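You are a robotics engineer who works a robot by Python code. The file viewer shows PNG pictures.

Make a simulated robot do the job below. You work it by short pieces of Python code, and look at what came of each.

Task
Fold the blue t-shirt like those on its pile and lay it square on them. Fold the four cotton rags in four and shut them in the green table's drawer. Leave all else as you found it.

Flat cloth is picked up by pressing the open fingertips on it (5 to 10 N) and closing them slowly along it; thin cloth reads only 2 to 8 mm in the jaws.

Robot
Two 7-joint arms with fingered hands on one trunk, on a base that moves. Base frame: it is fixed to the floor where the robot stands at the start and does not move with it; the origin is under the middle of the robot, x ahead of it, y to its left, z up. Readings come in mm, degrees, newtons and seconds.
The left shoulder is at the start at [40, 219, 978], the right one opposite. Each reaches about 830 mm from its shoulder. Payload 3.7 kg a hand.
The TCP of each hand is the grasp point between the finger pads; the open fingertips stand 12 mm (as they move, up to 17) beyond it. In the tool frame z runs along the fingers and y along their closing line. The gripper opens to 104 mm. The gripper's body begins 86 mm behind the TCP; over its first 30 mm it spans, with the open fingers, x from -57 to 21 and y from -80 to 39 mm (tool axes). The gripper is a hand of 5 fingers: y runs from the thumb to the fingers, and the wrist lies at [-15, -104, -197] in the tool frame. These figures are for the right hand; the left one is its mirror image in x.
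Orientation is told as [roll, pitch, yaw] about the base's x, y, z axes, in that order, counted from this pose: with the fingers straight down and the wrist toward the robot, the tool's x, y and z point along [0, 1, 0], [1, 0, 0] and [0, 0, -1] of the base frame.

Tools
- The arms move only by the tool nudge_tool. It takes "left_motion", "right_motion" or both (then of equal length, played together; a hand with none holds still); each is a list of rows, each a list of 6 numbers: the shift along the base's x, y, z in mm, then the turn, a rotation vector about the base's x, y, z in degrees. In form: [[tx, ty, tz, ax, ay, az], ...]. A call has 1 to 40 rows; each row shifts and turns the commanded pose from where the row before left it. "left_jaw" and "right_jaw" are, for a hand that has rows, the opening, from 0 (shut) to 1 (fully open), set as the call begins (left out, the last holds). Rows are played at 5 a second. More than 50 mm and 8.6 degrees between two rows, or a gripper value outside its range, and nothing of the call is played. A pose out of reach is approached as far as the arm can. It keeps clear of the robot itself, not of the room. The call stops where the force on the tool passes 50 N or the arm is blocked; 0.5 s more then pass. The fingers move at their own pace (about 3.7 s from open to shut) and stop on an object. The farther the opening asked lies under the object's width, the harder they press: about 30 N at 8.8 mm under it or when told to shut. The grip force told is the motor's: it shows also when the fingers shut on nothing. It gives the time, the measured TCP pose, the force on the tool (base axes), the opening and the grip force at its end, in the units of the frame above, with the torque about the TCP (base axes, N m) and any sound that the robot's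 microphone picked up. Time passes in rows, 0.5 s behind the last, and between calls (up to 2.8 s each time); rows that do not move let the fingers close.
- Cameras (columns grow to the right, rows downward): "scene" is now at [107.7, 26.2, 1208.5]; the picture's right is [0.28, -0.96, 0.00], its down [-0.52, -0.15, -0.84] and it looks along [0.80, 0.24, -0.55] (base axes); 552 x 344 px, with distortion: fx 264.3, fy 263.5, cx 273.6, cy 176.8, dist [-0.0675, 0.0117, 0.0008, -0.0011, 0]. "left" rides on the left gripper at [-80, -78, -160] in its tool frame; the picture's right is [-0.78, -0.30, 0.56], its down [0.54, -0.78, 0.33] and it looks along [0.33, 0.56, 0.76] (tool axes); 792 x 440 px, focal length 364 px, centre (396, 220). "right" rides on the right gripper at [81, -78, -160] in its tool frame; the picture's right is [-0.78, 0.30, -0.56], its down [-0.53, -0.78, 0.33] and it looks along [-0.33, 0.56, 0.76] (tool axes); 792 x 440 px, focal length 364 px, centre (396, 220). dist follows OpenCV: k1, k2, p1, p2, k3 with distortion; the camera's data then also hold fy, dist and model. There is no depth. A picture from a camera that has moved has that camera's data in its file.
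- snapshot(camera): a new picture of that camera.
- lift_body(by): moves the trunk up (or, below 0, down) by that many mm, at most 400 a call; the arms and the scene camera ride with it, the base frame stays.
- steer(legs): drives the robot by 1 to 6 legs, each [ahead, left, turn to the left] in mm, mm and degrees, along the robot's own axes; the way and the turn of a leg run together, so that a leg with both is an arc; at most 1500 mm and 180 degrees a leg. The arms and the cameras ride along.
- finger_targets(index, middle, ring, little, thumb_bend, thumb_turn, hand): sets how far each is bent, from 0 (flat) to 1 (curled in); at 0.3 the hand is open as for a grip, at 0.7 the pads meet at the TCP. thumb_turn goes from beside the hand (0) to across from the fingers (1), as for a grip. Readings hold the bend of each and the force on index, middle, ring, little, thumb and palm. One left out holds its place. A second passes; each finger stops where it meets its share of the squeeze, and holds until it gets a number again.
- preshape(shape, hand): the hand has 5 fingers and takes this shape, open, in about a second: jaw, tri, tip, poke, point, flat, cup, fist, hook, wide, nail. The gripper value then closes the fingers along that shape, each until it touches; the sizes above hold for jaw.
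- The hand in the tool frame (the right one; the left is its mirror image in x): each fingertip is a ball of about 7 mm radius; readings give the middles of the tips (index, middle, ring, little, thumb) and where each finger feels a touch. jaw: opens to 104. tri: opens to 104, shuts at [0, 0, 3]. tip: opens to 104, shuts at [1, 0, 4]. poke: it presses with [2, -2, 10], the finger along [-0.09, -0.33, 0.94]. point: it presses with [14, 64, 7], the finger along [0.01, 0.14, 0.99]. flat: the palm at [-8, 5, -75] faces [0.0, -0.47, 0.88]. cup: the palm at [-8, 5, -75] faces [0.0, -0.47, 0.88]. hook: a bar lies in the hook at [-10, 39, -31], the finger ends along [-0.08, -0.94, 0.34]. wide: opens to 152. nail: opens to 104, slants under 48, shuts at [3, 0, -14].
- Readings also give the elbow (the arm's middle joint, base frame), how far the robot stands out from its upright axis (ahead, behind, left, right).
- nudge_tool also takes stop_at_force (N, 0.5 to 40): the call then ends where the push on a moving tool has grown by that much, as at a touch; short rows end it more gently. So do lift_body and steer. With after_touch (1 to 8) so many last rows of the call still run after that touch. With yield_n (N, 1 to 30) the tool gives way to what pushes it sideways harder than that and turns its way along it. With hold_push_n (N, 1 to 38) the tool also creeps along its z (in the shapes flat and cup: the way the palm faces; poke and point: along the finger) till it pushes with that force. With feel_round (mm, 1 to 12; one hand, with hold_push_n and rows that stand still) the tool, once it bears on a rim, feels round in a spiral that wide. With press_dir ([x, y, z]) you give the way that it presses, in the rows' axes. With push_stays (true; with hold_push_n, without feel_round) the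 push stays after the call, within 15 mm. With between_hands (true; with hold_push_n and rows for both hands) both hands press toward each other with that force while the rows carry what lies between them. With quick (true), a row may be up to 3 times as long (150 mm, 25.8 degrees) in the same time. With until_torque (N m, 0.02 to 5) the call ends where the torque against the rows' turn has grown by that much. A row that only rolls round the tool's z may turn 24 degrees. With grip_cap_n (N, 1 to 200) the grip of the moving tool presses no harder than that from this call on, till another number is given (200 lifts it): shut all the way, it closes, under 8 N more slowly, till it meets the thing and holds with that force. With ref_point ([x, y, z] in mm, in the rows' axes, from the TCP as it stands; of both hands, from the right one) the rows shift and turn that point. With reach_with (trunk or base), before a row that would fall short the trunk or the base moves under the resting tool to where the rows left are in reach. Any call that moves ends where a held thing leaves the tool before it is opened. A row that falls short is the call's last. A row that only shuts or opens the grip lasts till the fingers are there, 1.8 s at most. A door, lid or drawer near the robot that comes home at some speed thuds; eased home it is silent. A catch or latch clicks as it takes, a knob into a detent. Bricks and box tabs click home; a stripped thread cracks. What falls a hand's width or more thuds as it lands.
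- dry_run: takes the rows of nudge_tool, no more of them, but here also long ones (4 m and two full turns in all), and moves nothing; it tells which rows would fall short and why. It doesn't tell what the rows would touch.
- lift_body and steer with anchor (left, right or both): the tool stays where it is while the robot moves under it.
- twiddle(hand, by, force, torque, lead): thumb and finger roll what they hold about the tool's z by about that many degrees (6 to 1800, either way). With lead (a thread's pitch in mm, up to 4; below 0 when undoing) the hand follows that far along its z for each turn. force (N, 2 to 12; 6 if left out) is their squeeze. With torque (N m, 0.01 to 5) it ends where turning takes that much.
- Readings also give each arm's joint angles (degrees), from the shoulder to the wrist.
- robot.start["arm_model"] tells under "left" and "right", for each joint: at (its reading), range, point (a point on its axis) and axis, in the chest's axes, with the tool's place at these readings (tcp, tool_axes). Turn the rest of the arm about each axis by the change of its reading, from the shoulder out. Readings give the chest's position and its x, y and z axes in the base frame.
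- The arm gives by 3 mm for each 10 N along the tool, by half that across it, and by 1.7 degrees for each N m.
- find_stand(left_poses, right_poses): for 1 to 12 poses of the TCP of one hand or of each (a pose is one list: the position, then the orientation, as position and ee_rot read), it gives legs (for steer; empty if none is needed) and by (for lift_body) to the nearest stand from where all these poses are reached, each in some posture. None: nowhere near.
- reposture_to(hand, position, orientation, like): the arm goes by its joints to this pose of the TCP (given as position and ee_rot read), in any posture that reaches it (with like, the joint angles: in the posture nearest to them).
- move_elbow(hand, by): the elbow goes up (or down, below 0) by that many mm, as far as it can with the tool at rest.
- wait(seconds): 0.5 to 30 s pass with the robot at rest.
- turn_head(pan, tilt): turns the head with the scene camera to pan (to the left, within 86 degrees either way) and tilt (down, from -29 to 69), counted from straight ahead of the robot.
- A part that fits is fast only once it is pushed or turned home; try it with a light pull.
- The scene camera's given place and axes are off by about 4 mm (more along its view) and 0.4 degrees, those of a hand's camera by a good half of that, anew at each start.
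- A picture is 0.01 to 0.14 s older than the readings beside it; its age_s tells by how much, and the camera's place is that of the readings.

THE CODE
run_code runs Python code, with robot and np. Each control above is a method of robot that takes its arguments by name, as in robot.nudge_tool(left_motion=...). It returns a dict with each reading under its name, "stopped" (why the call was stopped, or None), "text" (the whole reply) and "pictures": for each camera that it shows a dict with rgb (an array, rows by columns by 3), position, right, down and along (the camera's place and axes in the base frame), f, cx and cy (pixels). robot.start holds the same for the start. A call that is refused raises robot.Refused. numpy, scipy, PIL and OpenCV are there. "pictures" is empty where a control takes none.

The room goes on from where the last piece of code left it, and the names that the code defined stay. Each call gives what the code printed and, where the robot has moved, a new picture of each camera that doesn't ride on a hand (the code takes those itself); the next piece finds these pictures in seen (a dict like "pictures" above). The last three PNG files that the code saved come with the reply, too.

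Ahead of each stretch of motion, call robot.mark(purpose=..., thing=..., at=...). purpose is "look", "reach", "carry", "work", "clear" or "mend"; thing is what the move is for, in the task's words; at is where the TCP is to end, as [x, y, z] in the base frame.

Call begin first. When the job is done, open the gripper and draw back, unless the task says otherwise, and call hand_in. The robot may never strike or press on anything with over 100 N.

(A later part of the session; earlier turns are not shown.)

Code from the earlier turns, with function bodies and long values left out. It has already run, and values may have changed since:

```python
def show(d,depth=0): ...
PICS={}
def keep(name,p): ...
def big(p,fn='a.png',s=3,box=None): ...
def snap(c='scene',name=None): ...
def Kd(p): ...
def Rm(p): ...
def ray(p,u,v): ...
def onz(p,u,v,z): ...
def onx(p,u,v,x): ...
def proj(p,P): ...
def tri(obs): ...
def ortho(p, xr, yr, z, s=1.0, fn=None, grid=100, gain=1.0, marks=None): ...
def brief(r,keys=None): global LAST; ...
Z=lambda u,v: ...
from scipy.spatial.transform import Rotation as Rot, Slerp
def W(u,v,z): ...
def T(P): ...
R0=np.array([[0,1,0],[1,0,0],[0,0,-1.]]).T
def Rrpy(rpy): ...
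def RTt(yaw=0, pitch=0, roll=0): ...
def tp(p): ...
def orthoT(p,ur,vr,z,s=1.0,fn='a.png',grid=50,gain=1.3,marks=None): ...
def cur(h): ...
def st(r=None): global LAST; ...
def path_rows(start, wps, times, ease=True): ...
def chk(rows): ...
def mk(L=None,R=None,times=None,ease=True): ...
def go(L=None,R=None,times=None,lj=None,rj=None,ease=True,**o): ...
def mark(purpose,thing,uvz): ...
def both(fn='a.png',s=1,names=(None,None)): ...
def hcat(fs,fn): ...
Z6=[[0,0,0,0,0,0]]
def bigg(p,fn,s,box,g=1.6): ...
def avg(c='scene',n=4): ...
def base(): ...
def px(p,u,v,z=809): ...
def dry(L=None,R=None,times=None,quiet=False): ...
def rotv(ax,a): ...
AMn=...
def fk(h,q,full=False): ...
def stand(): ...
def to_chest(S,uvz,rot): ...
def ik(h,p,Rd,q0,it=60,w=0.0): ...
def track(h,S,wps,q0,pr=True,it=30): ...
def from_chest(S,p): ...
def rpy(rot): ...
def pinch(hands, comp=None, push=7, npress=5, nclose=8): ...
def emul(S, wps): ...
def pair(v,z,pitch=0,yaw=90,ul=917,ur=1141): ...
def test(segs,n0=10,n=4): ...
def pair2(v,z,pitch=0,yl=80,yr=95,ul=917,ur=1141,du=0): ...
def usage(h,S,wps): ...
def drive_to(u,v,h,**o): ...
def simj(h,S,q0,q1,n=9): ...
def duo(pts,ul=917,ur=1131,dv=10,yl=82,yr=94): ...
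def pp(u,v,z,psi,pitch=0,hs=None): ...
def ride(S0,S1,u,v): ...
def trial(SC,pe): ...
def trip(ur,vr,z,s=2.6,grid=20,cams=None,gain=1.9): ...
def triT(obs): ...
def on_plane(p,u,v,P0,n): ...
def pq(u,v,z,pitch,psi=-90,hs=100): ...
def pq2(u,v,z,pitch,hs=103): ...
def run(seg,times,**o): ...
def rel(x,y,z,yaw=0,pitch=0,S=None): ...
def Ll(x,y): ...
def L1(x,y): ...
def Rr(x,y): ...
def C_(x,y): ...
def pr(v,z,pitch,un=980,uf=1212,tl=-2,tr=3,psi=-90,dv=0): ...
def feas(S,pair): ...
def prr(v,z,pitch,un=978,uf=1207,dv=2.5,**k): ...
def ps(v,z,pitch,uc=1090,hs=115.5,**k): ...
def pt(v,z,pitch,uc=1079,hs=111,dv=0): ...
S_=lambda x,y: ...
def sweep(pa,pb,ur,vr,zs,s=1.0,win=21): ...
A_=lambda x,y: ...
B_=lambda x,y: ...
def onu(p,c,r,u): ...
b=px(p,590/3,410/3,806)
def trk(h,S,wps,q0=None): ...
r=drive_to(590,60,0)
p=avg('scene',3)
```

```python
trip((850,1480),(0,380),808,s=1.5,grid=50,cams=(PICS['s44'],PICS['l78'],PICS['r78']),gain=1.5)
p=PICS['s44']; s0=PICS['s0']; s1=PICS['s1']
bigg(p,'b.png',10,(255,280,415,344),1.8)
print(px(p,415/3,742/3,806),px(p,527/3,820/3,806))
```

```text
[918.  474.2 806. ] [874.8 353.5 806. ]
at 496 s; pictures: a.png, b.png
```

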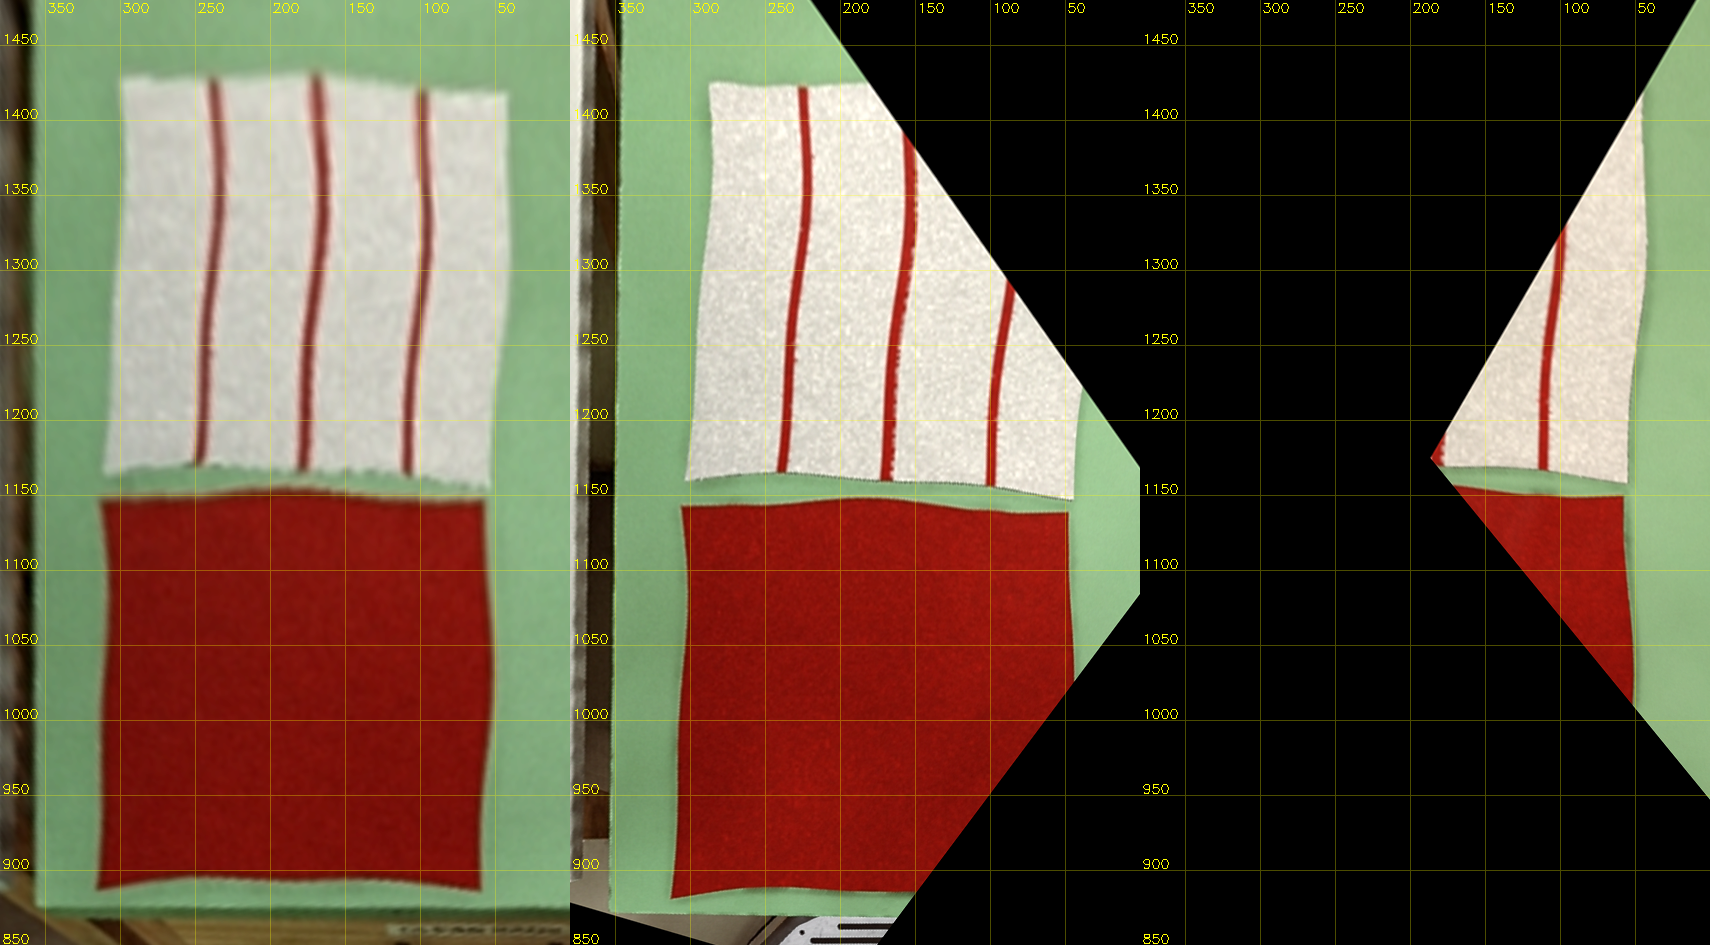

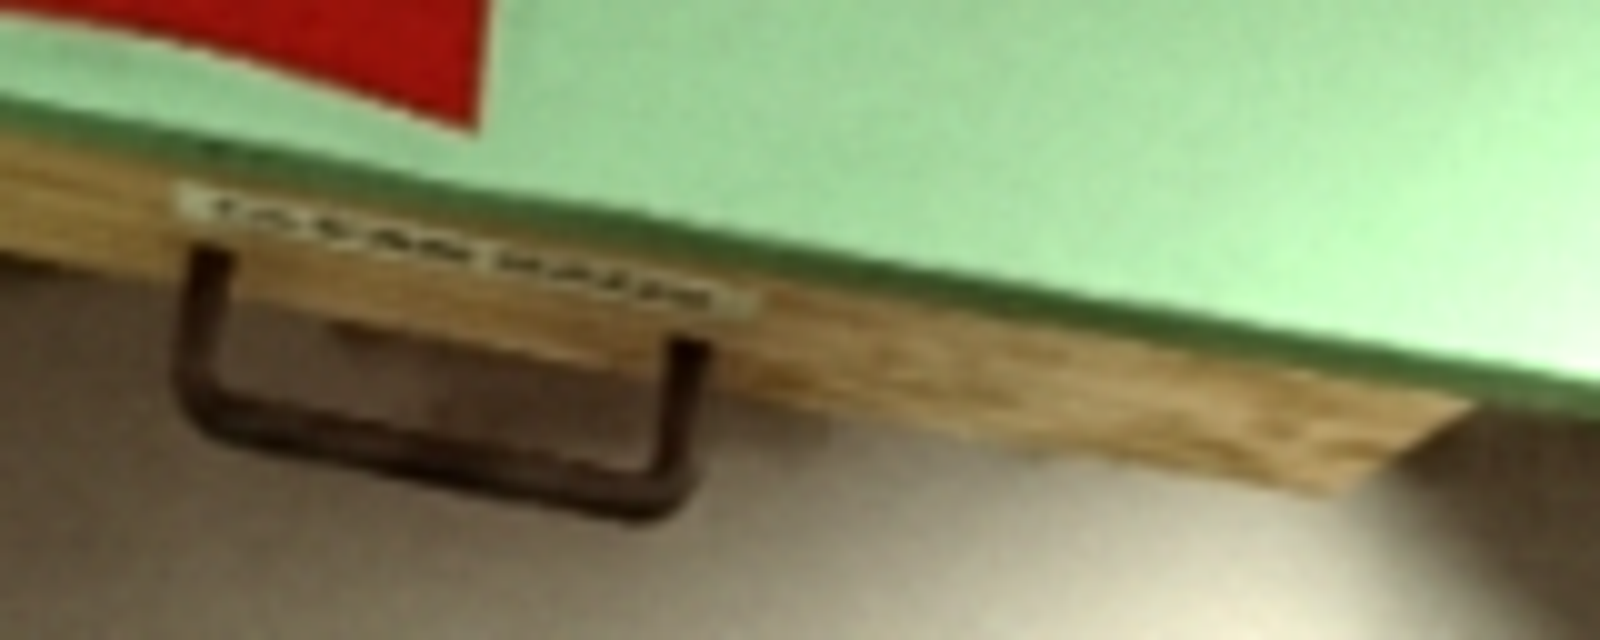

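```python
L=[((1005,292,930),RTt(0,2)),((1015,280,827),RTt(0,0))]
R=[((1022,45,930),RTt(0,0)),((1020,77,827),RTt(0,0))]
d=dry(L,R,[8,14])
assert 'every row is in reach' in d['text']
mark('reach','red cotton rag',(1020,77,827))
go(L,R,[8,14],lj=0.3,rj=0.3)
a,b=both('b.png',1,('l79','r79'))
trip((860,1180),(20,340),808,s=2.4,grid=20,cams=(a,b),gain=1.8)
```

```text
{'left_motion': (18.0, 0.4), 'right_motion': (40.6, 0.2)} every row is in reach
t=502.4 stopped=None base(u,v,h)=[588.  67.],0.9 chestz=1198.1
  left: [1015.8  279.5  826.7] rot [-0.   0.1 -0. ] F [0.0, -0.3, -0.4] w 30.4 g 0.1 ff [0.0, 0.0, 0.0, 0.0, 0.1, 0.1] elbow [ 763.  544. 1071.]
  right: [1021.    76.5  827.1] rot [ 0.1  0.1 -0.1] F [0.2, 0.2, 0.1] w 32.4 g 0.0 ff [0.1, 0.0, 0.0, 0.0, 0.1, 0.0] elbow [ 920. -224. 1098.]
  >> left joints allow a turn about the tool's z of: [230.0, -110.0]
  >> right joints allow a turn about the tool's z of: [100.0, -70.0]
at 502 s; pictures: scene, b.png, a.png
```

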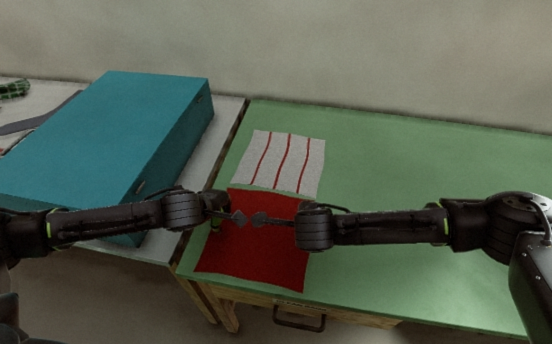

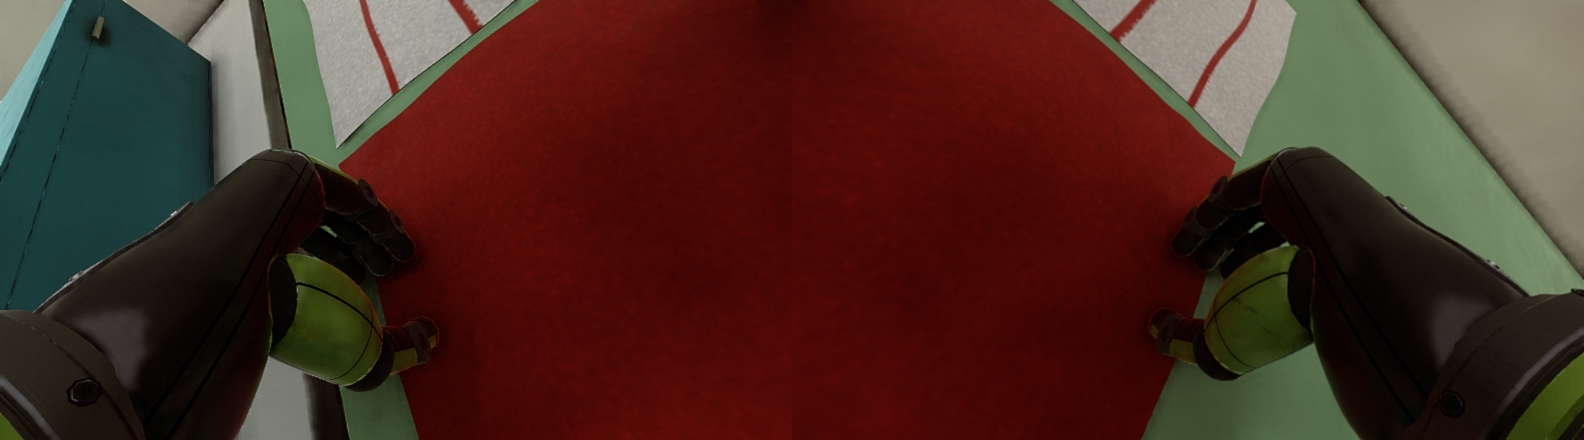

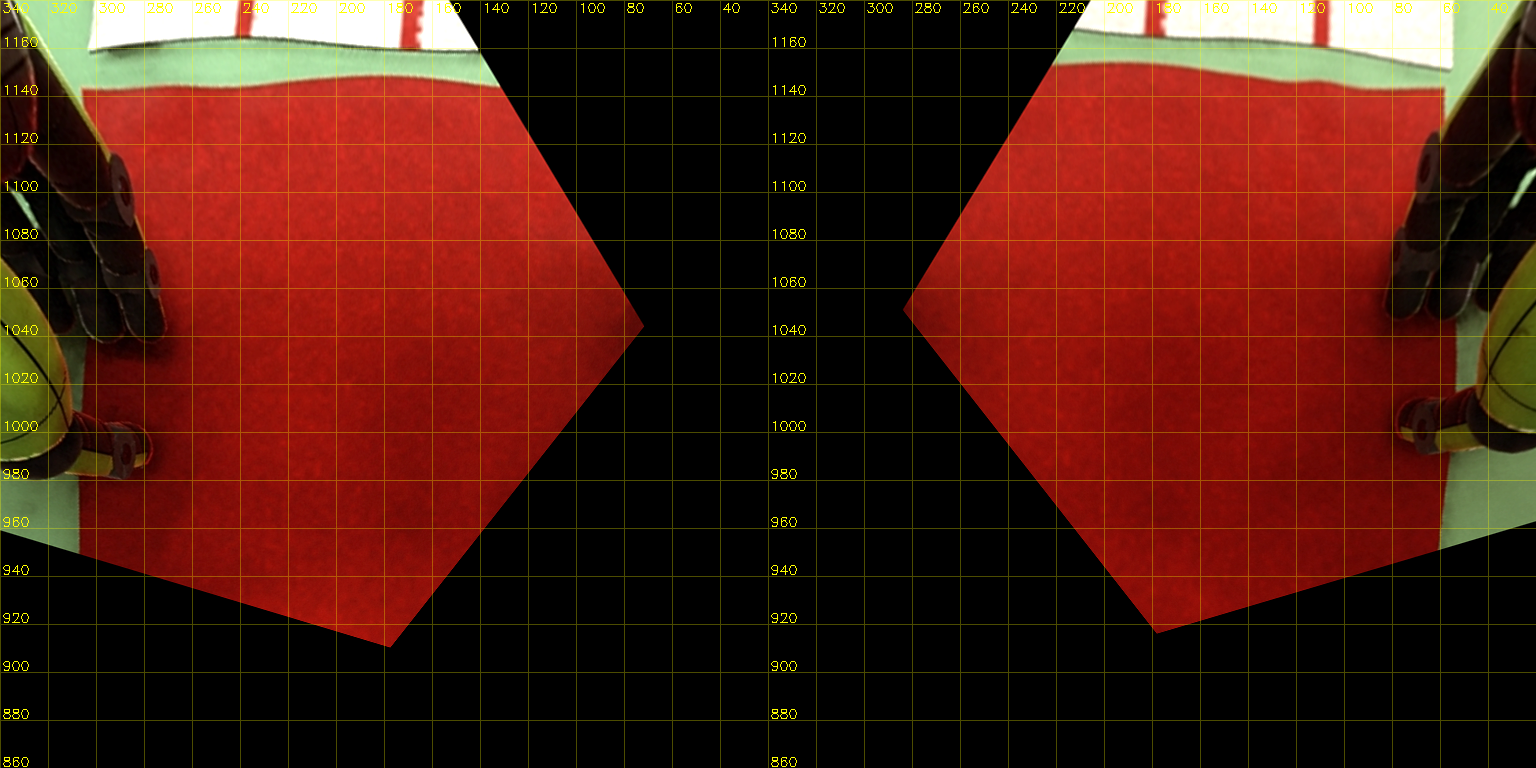

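```python
def pinch2(shift,comp=None,push=7,npress=7,nclose=8):
    # shift: {hand:(du,dv)} spread over the first three pressing rows
    kw={}
    for h,s in shift.items():
        d=W(s[0],s[1],0)/3
        kw[h+'_motion']=[[float(d[0]),float(d[1]),0,0,0,0]]*3+Z6*(npress-3)
    r=robot.nudge_tool(**kw,hold_push_n=push); st(r)
    kw={}
    for h in shift:
        y=(cur(h)[1].as_matrix()@R0)[:,1].copy(); y[2]=0; y/=np.linalg.norm(y)
        c=(comp or {}).get(h,0)
        kw[h+'_motion']=[[float(x) for x in y*c/5]+[0,0,0]]*5+Z6*(nclose-5); kw[h+'_jaw']=0
    r=robot.nudge_tool(**kw,hold_push_n=push); st(r); return r
def hv(u,z,p,vl=280,vr=77,du=0): return (((u+du,vl,z),RTt(0,p)),((u,vr,z),RTt(0,p)))
seg=[hv(1012,860,2),hv(975,925,8),hv(925,965,15)]
d=dry([s[0] for s in seg],[s[1] for s in seg],[3,7,12]); assert 'every row is in reach' in d['text']
mark('reach','red cotton rag',(1015,77,817))
pinch2({'left':(2,0),'right':(-6,0)})
mark('work','red cotton rag',(925,77,965))
go([s[0] for s in seg],[s[1] for s in seg],[3,7,12])
a,b=both('b.png',1,('l80','r80'))
bigg(snap('scene','s45'),'a.png',5,(130,120,400,344),1.4)
```

```text
{'left_motion': (21.0, 1.5), 'right_motion': (20.6, 1.5)} every row is in reach
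t=504.3 stopped=None base(u,v,h)=[588.  67.],0.9 chestz=1198.1
  left: [1019.6  279.6  815.2] rot [-0.1 -0.5  0.1] F [-0.5, 0.7, 7.6] w 30.0 g 0.0 ff [0.0, 0.0, 0.0, 0.0, 0.0, 0.0] elbow [ 763.  541. 1065.]
  right: [1015.1   77.7  816.9] rot [ 0.2  0.1 -0.1] F [0.4, 0.2, 7.2] w 30.4 g 0.0 ff [0.0, 0.0, 0.0, 0.0, 0.0, 0.0] elbow [ 917. -223. 1090.]
  >> left joints allow a turn about the tool's z of: [220.0, -110.0]
  >> right joints allow a turn about the tool's z of: [100.0, -70.0]
t=507.9 stopped=None base(u,v,h)=[588.  67.],0.9 chestz=1198.1
  left: [1018.3  279.4  815. ] rot [-0.2 -0.3  0. ] F [-1.3, 0.4, 7.2] w 1.2 g 30.2 ff [0.0, 0.0, 0.1, 0.0, 0.1, 0.0] elbow [ 763.  541. 1065.]
  right: [1014.4   77.9  817.5] rot [0.2 0.  0. ] F [-0.9, 1.3, 6.4] w 0.0 g 29.7 ff [0.0, 0.0, 0.0, 0.0, 0.1, 0.0] elbow [ 917. -223. 1090.]
  >> left joints allow a turn about the tool's z of: [220.0, -110.0]
  >> right joints allow a turn about the tool's z of: [100.0, -70.0]
t=508.8 stopped=stopped in row 3 (left hand): the held thing left the tool; the commanded pose is now the measured one base(u,v,h)=[588.  67.],0.9 chestz=1198.3
  left: [1012.7  279.8  849.6] rot [0.1 1.9 0. ] F [-0.1, 0.1, -0.3] w 0.0 g 29.7 ff [0.0, 0.1, 0.0, 0.1, 0.0, 0.1] elbow [ 766.  546. 1079.]
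  right: [1012.5   75.7  849.3] rot [-0.2  1.5  0. ] F [0.4, 0.3, 0.1] w 0.0 g 29.7 ff [0.0, 0.1, 0.1, 0.0, 0.1, 0.1] elbow [ 922. -228. 1106.]
  >> left joints allow a turn about the tool's z of: [230.0, -100.0]
  >> right joints allow a turn about the tool's z of: [90.0, -70.0]
  >> stopped in row 3 (left hand): the held thing left the tool; the commanded pose is now the measured one
at 509 s; pictures: scene, b.png, a.png
```

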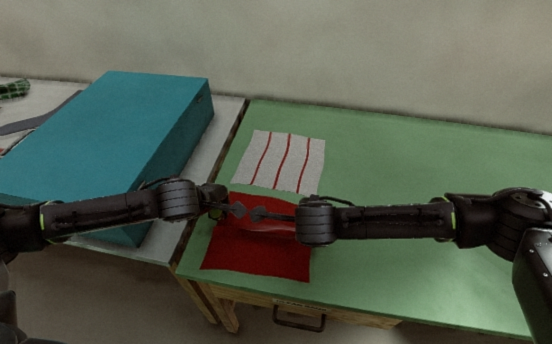

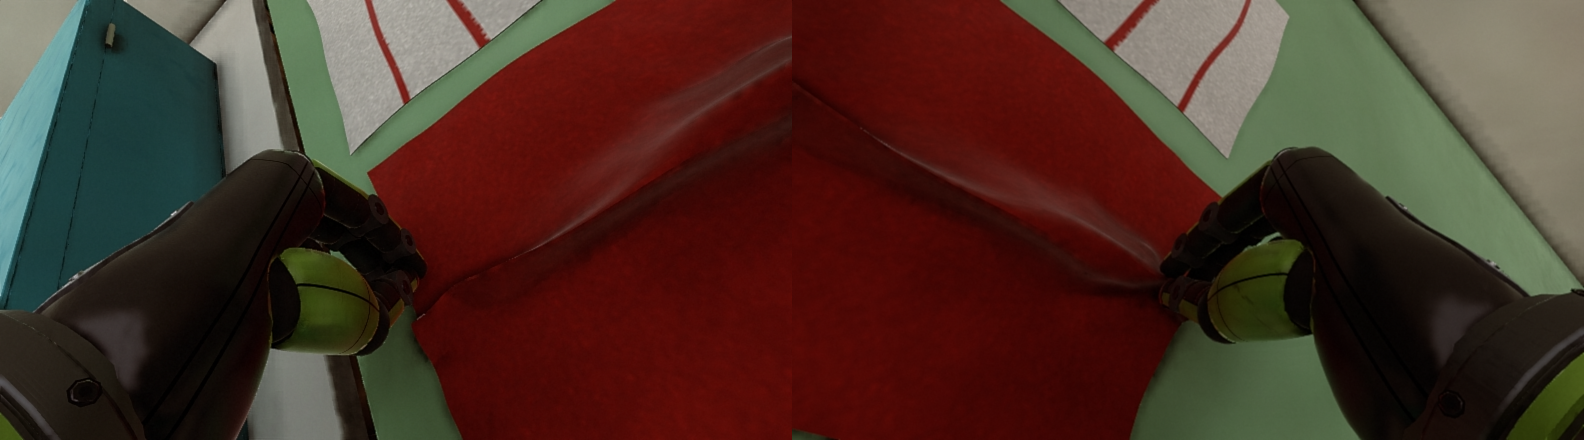

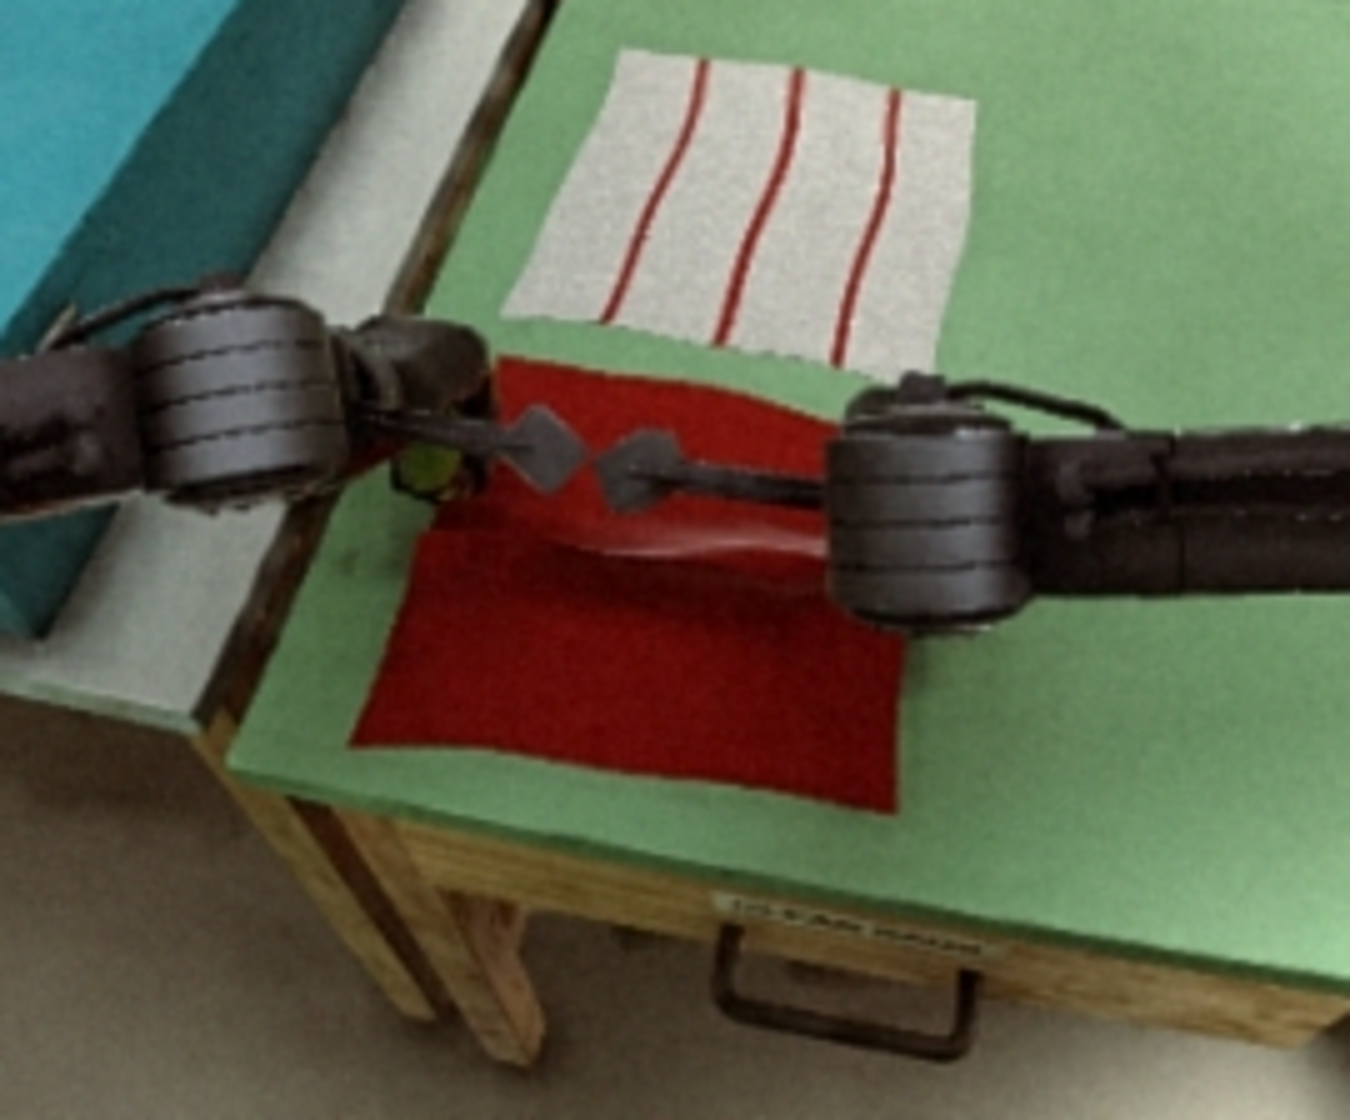

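```python
a,b=both('b.png',1,('l80','r80'))
trip((860,1180),(20,340),810,s=1.8,grid=20,cams=(a,b,PICS['s45']),gain=1.9)
bigg(a,'b.png',4,(330,160,620,400),2.6)
r=robot.wait(seconds=0.5); st(r)
```

```text
t=509.4 stopped=None base(u,v,h)=[588.  67.],0.9 chestz=1198.3
  left: [1012.9  279.8  849.2] rot [0.1 1.9 0. ] F [-0.3, 0.1, -0.5] w 1.2 g 2.8 ff [0.0, 0.0, 0.0, 0.1, 0.0, 0.0] elbow [ 766.  546. 1079.]
  right: [1012.9   75.7  849. ] rot [-0.2  1.5  0. ] F [0.3, 0.1, 0.0] w 0.0 g 29.7 ff [0.1, 0.1, 0.1, 0.1, 0.0, 0.0] elbow [ 922. -228. 1106.]
at 509 s; pictures: scene, a.png, b.png
```

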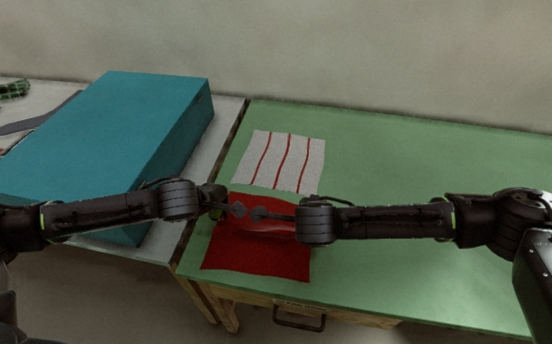

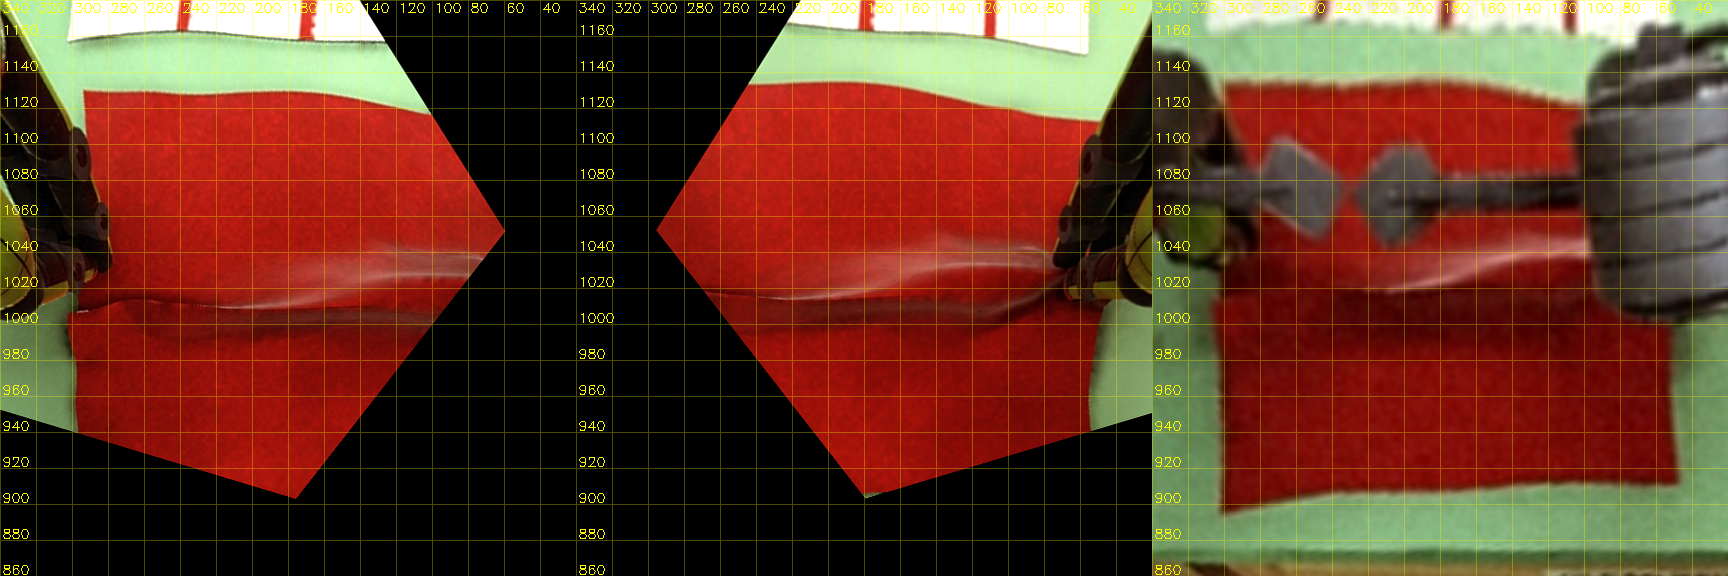

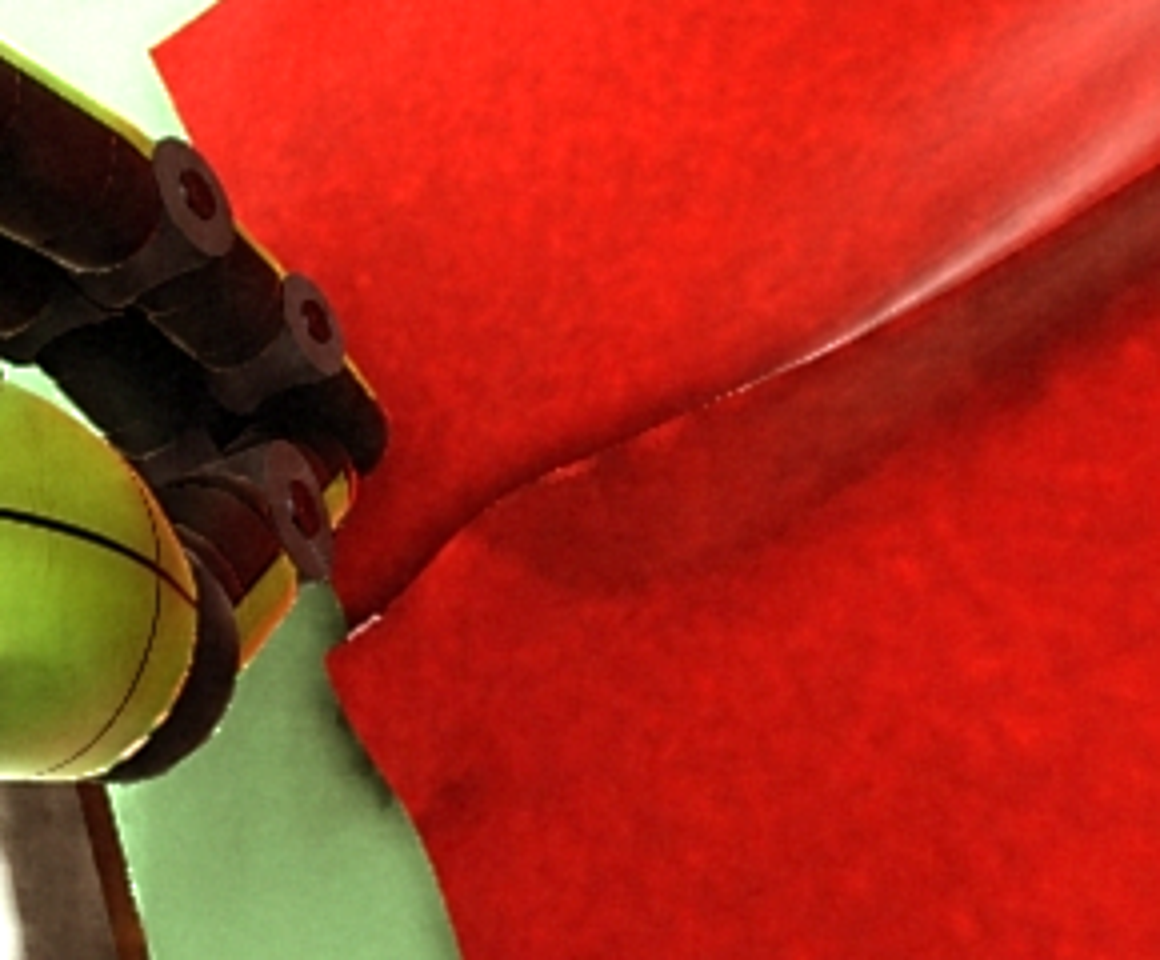

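```python
mark('mend','red cotton rag',(1010,273,816))
go([((1010,274,840),RTt(-5,0)),((1009,273,825),RTt(-6,0))],None,[5,8],lj=0.45)
pinch2({'left':(0,0)},nclose=11)
mark('work','red cotton rag',(1010,77,870))
go([((1010,275,868),RTt(-6,2))],[((1012,77,868),RTt(0,2))],[5])
a,b=both('b.png',1,('l81','r81'))
```

```text
t=511.4 stopped=None base(u,v,h)=[588.  67.],0.9 chestz=1198.3
  left: [1009.5  272.8  825. ] rot [-0.2 -0.1 -5.8] F [-0.3, 0.0, -0.5] w 47.2 g 0.0 ff [0.0, 0.0, 0.0, 0.1, 0.0, 0.1] elbow [ 757.  547. 1072.]
  right: [1013.    75.8  848.9] rot [-0.2  1.5  0. ] F [0.4, 0.2, 0.1] w 0.0 g 30.4 ff [0.1, 0.0, 0.0, 0.1, 0.0, 0.0] elbow [ 922. -228. 1105.]
  >> left joints allow a turn about the tool's z of: [220.0, -110.0]
t=513.2 stopped=None base(u,v,h)=[588.  67.],0.9 chestz=1198.3
  left: [1009.6  273.   815.5] rot [-0.2 -0.5 -5.8] F [-1.3, 0.6, 6.3] w 45.6 g 0.1 ff [0.1, 0.1, 0.0, 0.0, 0.0, 0.0] elbow [ 756.  545. 1067.]
  right: [1012.8   75.8  849. ] rot [-0.2  1.5  0. ] F [0.5, 0.3, 0.2] w 0.0 g 30.1 ff [0.1, 0.1, 0.0, 0.0, 0.0, 0.1] elbow [ 922. -227. 1105.]
  >> left joints allow a turn about the tool's z of: [220.0, -110.0]
t=517.6 stopped=None base(u,v,h)=[588.  67.],0.9 chestz=1198.3
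  left: [1009.   271.7  815.1] rot [-0.2 -0.2 -5.9] F [-1.0, -1.7, 7.8] w 0.0 g 30.4 ff [0.1, 0.1, 0.0, 0.0, 0.0, 0.0] elbow [ 756.  545. 1066.]
  right: [1012.5   75.4  849.2] rot [-0.2  1.5  0. ] F [0.5, 0.7, -0.1] w 0.0 g 29.9 ff [0.0, 0.1, 0.1, 0.0, 0.0, 0.0] elbow [ 922. -227. 1105.]
  >> left joints allow a turn about the tool's z of: [220.0, -110.0]
t=519.1 stopped=None base(u,v,h)=[588.  67.],0.9 chestz=1198.1
  left: [1009.4  276.3  864.2] rot [ 0.4  2.  -6. ] F [0.0, 0.3, -0.7] w 0.0 g 30.3 ff [0.1, 0.0, 0.0, 0.0, 0.1, 0.0] elbow [ 762.  552. 1087.]
  right: [1012.4   76.8  867.9] rot [0.2 2.1 0. ] F [0.3, 0.3, 0.4] w 0.0 g 30.0 ff [0.0, 0.0, 0.1, 0.1, 0.0, 0.1] elbow [ 924. -230. 1114.]
  >> left joints allow a turn about the tool's z of: [220.0, -110.0]
  >> right joints allow a turn about the tool's z of: [90.0, -70.0]
at 519 s; pictures: scene, b.png
```

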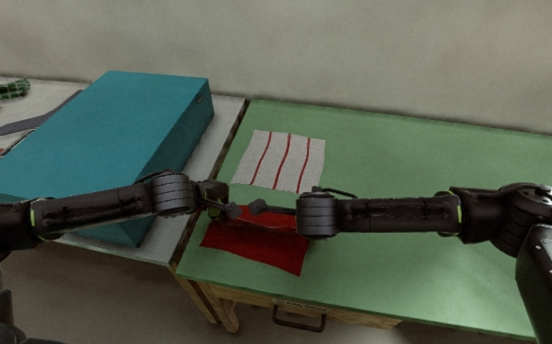

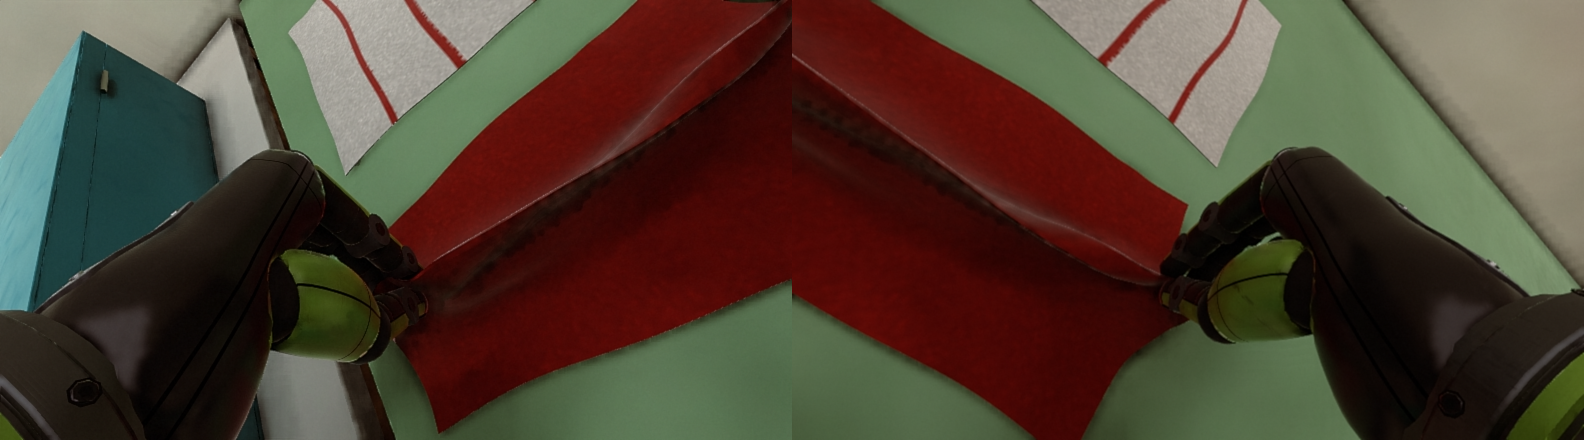

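```python
def hv(u,z,p,vl=277,vr=77,du=-3,yl=-6,yr=0,dz=0): return (((u+du,vl,z+dz),RTt(yl,p)),((u,vr,z),RTt(yr,p)))
mark('work','red cotton rag',(930,77,965))
run([hv(1008,925,4),hv(985,962,8),hv(930,965,12)],[4,7,12])
a,b=both('b.png',1,('l82','r82'))
bigg(snap('scene','s46'),'a.png',5,(130,120,400,344),1.4)
```

```text
{'left_motion': (16.9, 1.3), 'right_motion': (17.0, 1.3)} every row is in reach
t=522.1 stopped=None base(u,v,h)=[588.  67.],0.9 chestz=1195.4
  left: [927.7 277.3 964.5] rot [-0.4 12.2 -6.2] F [0.1, 0.1, -0.7] w 0.0 g 30.6 ff [0.1, 0.1, 0.0, 0.0, 0.0, 0.0] elbow [ 762.  568. 1134.]
  right: [930.2  78.  964.9] rot [-0.2 12.   0. ] F [0.6, 0.0, 0.1] w 0.0 g 30.0 ff [0.1, 0.0, 0.0, 0.0, 0.1, 0.0] elbow [ 936. -223. 1169.]
  >> left joints allow a turn about the tool's z of: [230.0, -100.0]
  >> right joints allow a turn about the tool's z of: [110.0, -250.0]
at 523 s; pictures: scene, b.png, a.png
```

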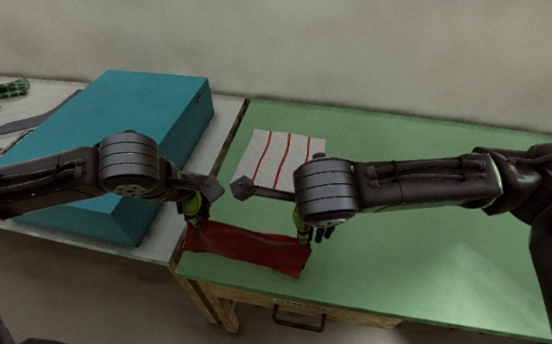

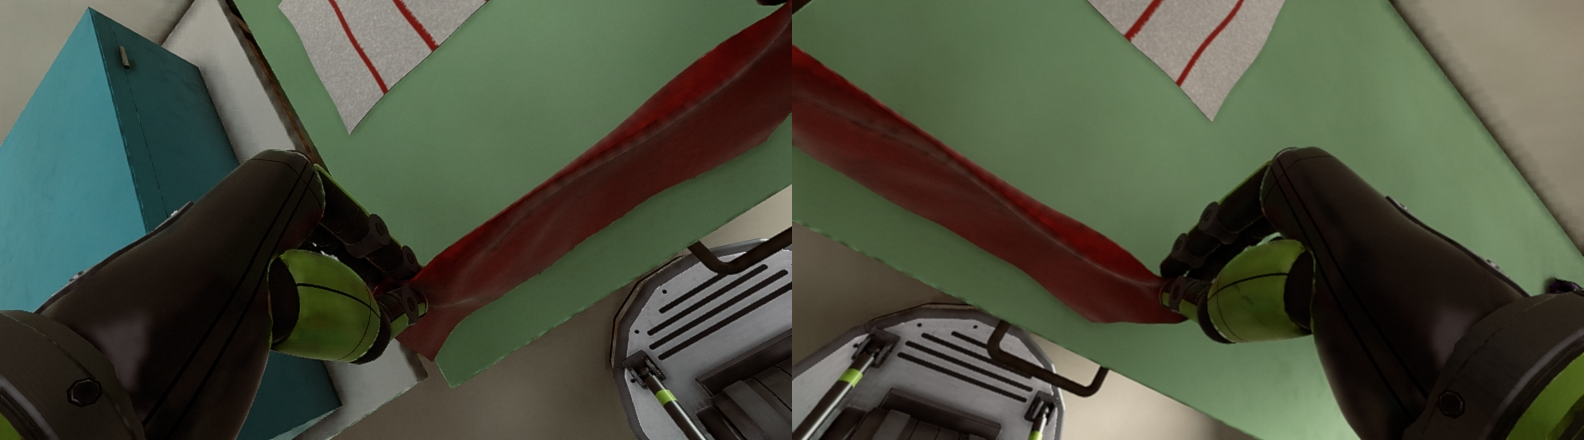

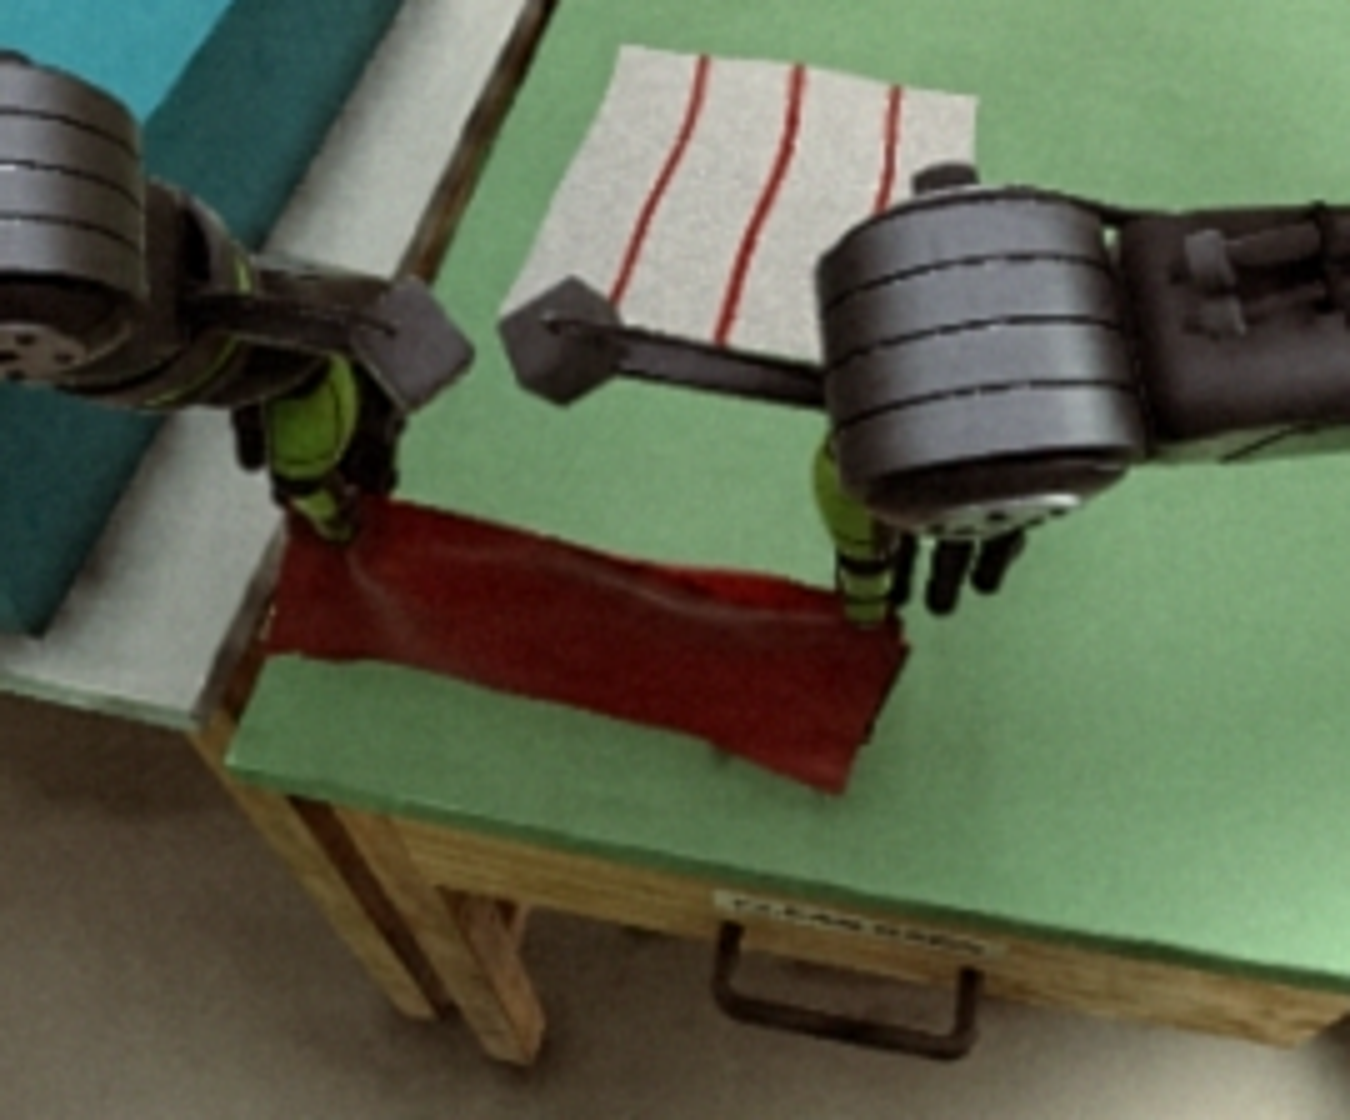

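```python
mark('work','red cotton rag',(1055,77,824))
run([hv(930,940,14,dz=-10,du=-3),hv(955,912,16,dz=-10,du=-5),hv(1000,868,18,dz=-8,du=-8),hv(1040,836,20,dz=-3,du=-12),hv(1056,824,20,dz=-1,du=-14)],[3,6,10,14,17])
a,b=both('b.png',1,('l83','r83'))
p=snap('scene','s47')
trip((860,1120),(20,340),812,s=1.8,grid=20,cams=(a,b,p),gain=1.9)
```

```text
{'left_motion': (15.6, 0.7), 'right_motion': (16.4, 0.7)} every row is in reach
t=527.0 stopped=None base(u,v,h)=[588.  67.],0.9 chestz=1199.0
  left: [1042.   277.   823.6] rot [ 0.  19.8 -5.9] F [-0.2, 0.0, -0.3] w 0.0 g 30.7 ff [0.1, 0.0, 0.0, 0.1, 0.0, 0.0] elbow [ 813.  510. 1074.]
  right: [1056.5   76.8  823.9] rot [-0.  19.9  0.1] F [0.6, 0.1, 0.3] w 0.0 g 29.8 ff [0.0, 0.0, 0.0, 0.1, 0.1, 0.0] elbow [ 924. -210. 1102.]
  >> left joints allow a turn about the tool's z of: [130.0, -150.0]
  >> right joints allow a turn about the tool's z of: [80.0, -120.0]
at 527 s; pictures: scene, b.png, a.png
```

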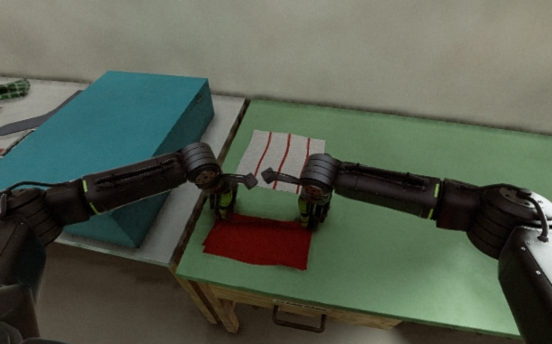

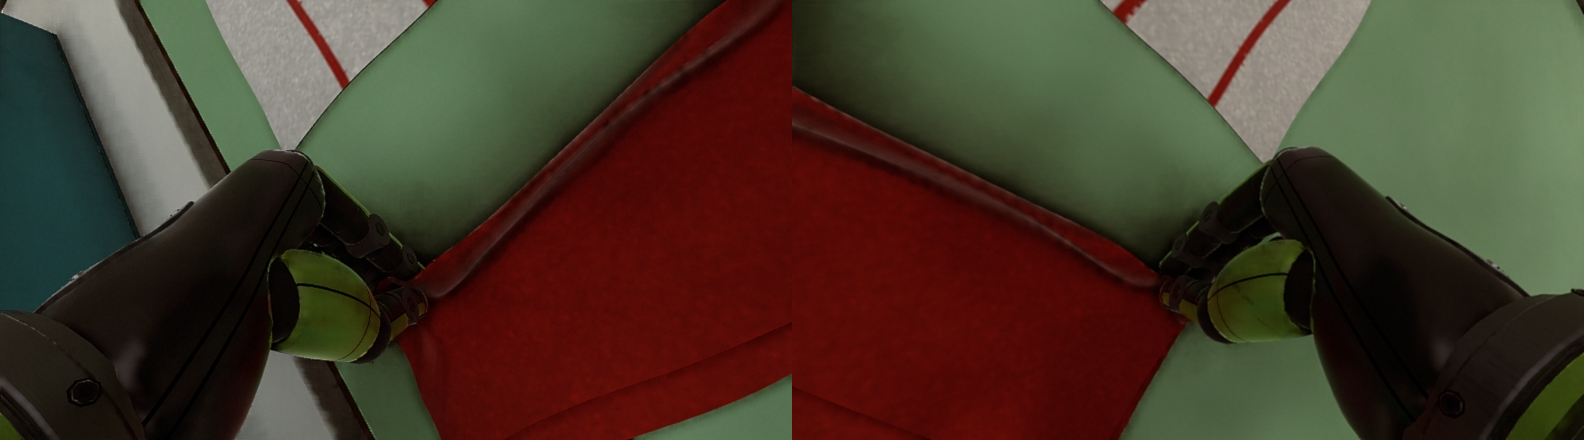

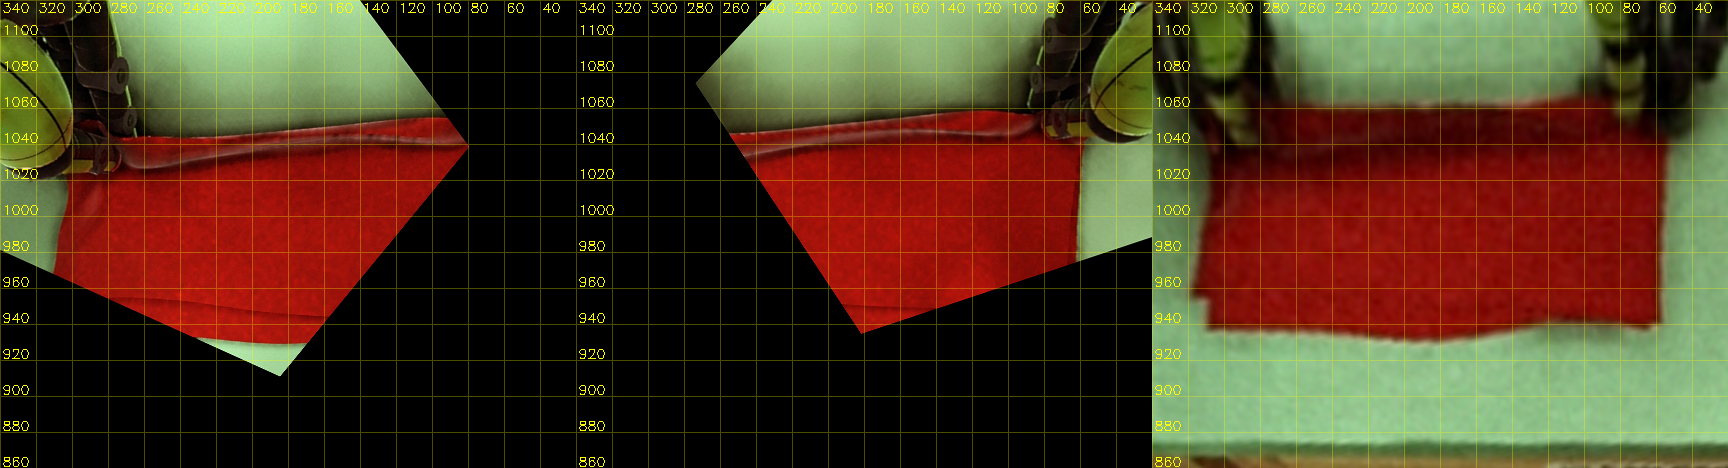

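```python
mark('clear','red cotton rag',(1065,77,860))
seg=[hv(1058,824,20,dz=-1,du=-14),hv(1062,826,20,dz=-1,du=-13),hv(1072,865,16,du=-12)]
run(seg,[2,4,7],lj=0.42,rj=0.42)
L=[((1180,273,895),RTt(-6,4)),((1292,270,885),RTt(-6,-1))]; R=[((1180,72,895),RTt(1,4)),((1285,68,885),RTt(2,-1))]
d=dry(L+[((1292,270,815),RTt(-6,-1))],R+[((1285,68,815),RTt(2,-1))],[5,10,14])
p=snap('scene','s48')
a,b=both('b.png',1,('l84','r84'))
trip((860,1120),(20,340),812,s=1.8,grid=20,cams=(a,b,p),gain=1.9)
```

```text
{'left_motion': (19.6, 1.3), 'right_motion': (19.1, 1.3)} every row is in reach
t=529.4 stopped=None base(u,v,h)=[588.  67.],0.9 chestz=1199.0
  left: [1059.8  276.8  864.6] rot [ 0.1 16.2 -6. ] F [0.0, 0.0, -0.2] w 43.2 g 0.0 ff [0.0, 0.0, 0.0, 0.0, 0.0, 0.0] elbow [ 818.  514. 1091.]
  right: [1071.5   76.4  865.4] rot [ 0.1 16.3  0.1] F [0.8, 0.1, 0.0] w 44.0 g 0.0 ff [0.0, 0.2, 0.0, 0.1, 0.0, 0.1] elbow [ 930. -215. 1125.]
  >> left joints allow a turn about the tool's z of: [130.0, -160.0]
  >> right joints allow a turn about the tool's z of: [90.0, -120.0]
{'left_motion': (29.7, 2.4), 'right_motion': (27.8, 2.5)} every row is in reach
at 529 s; pictures: scene, b.png, a.png
```

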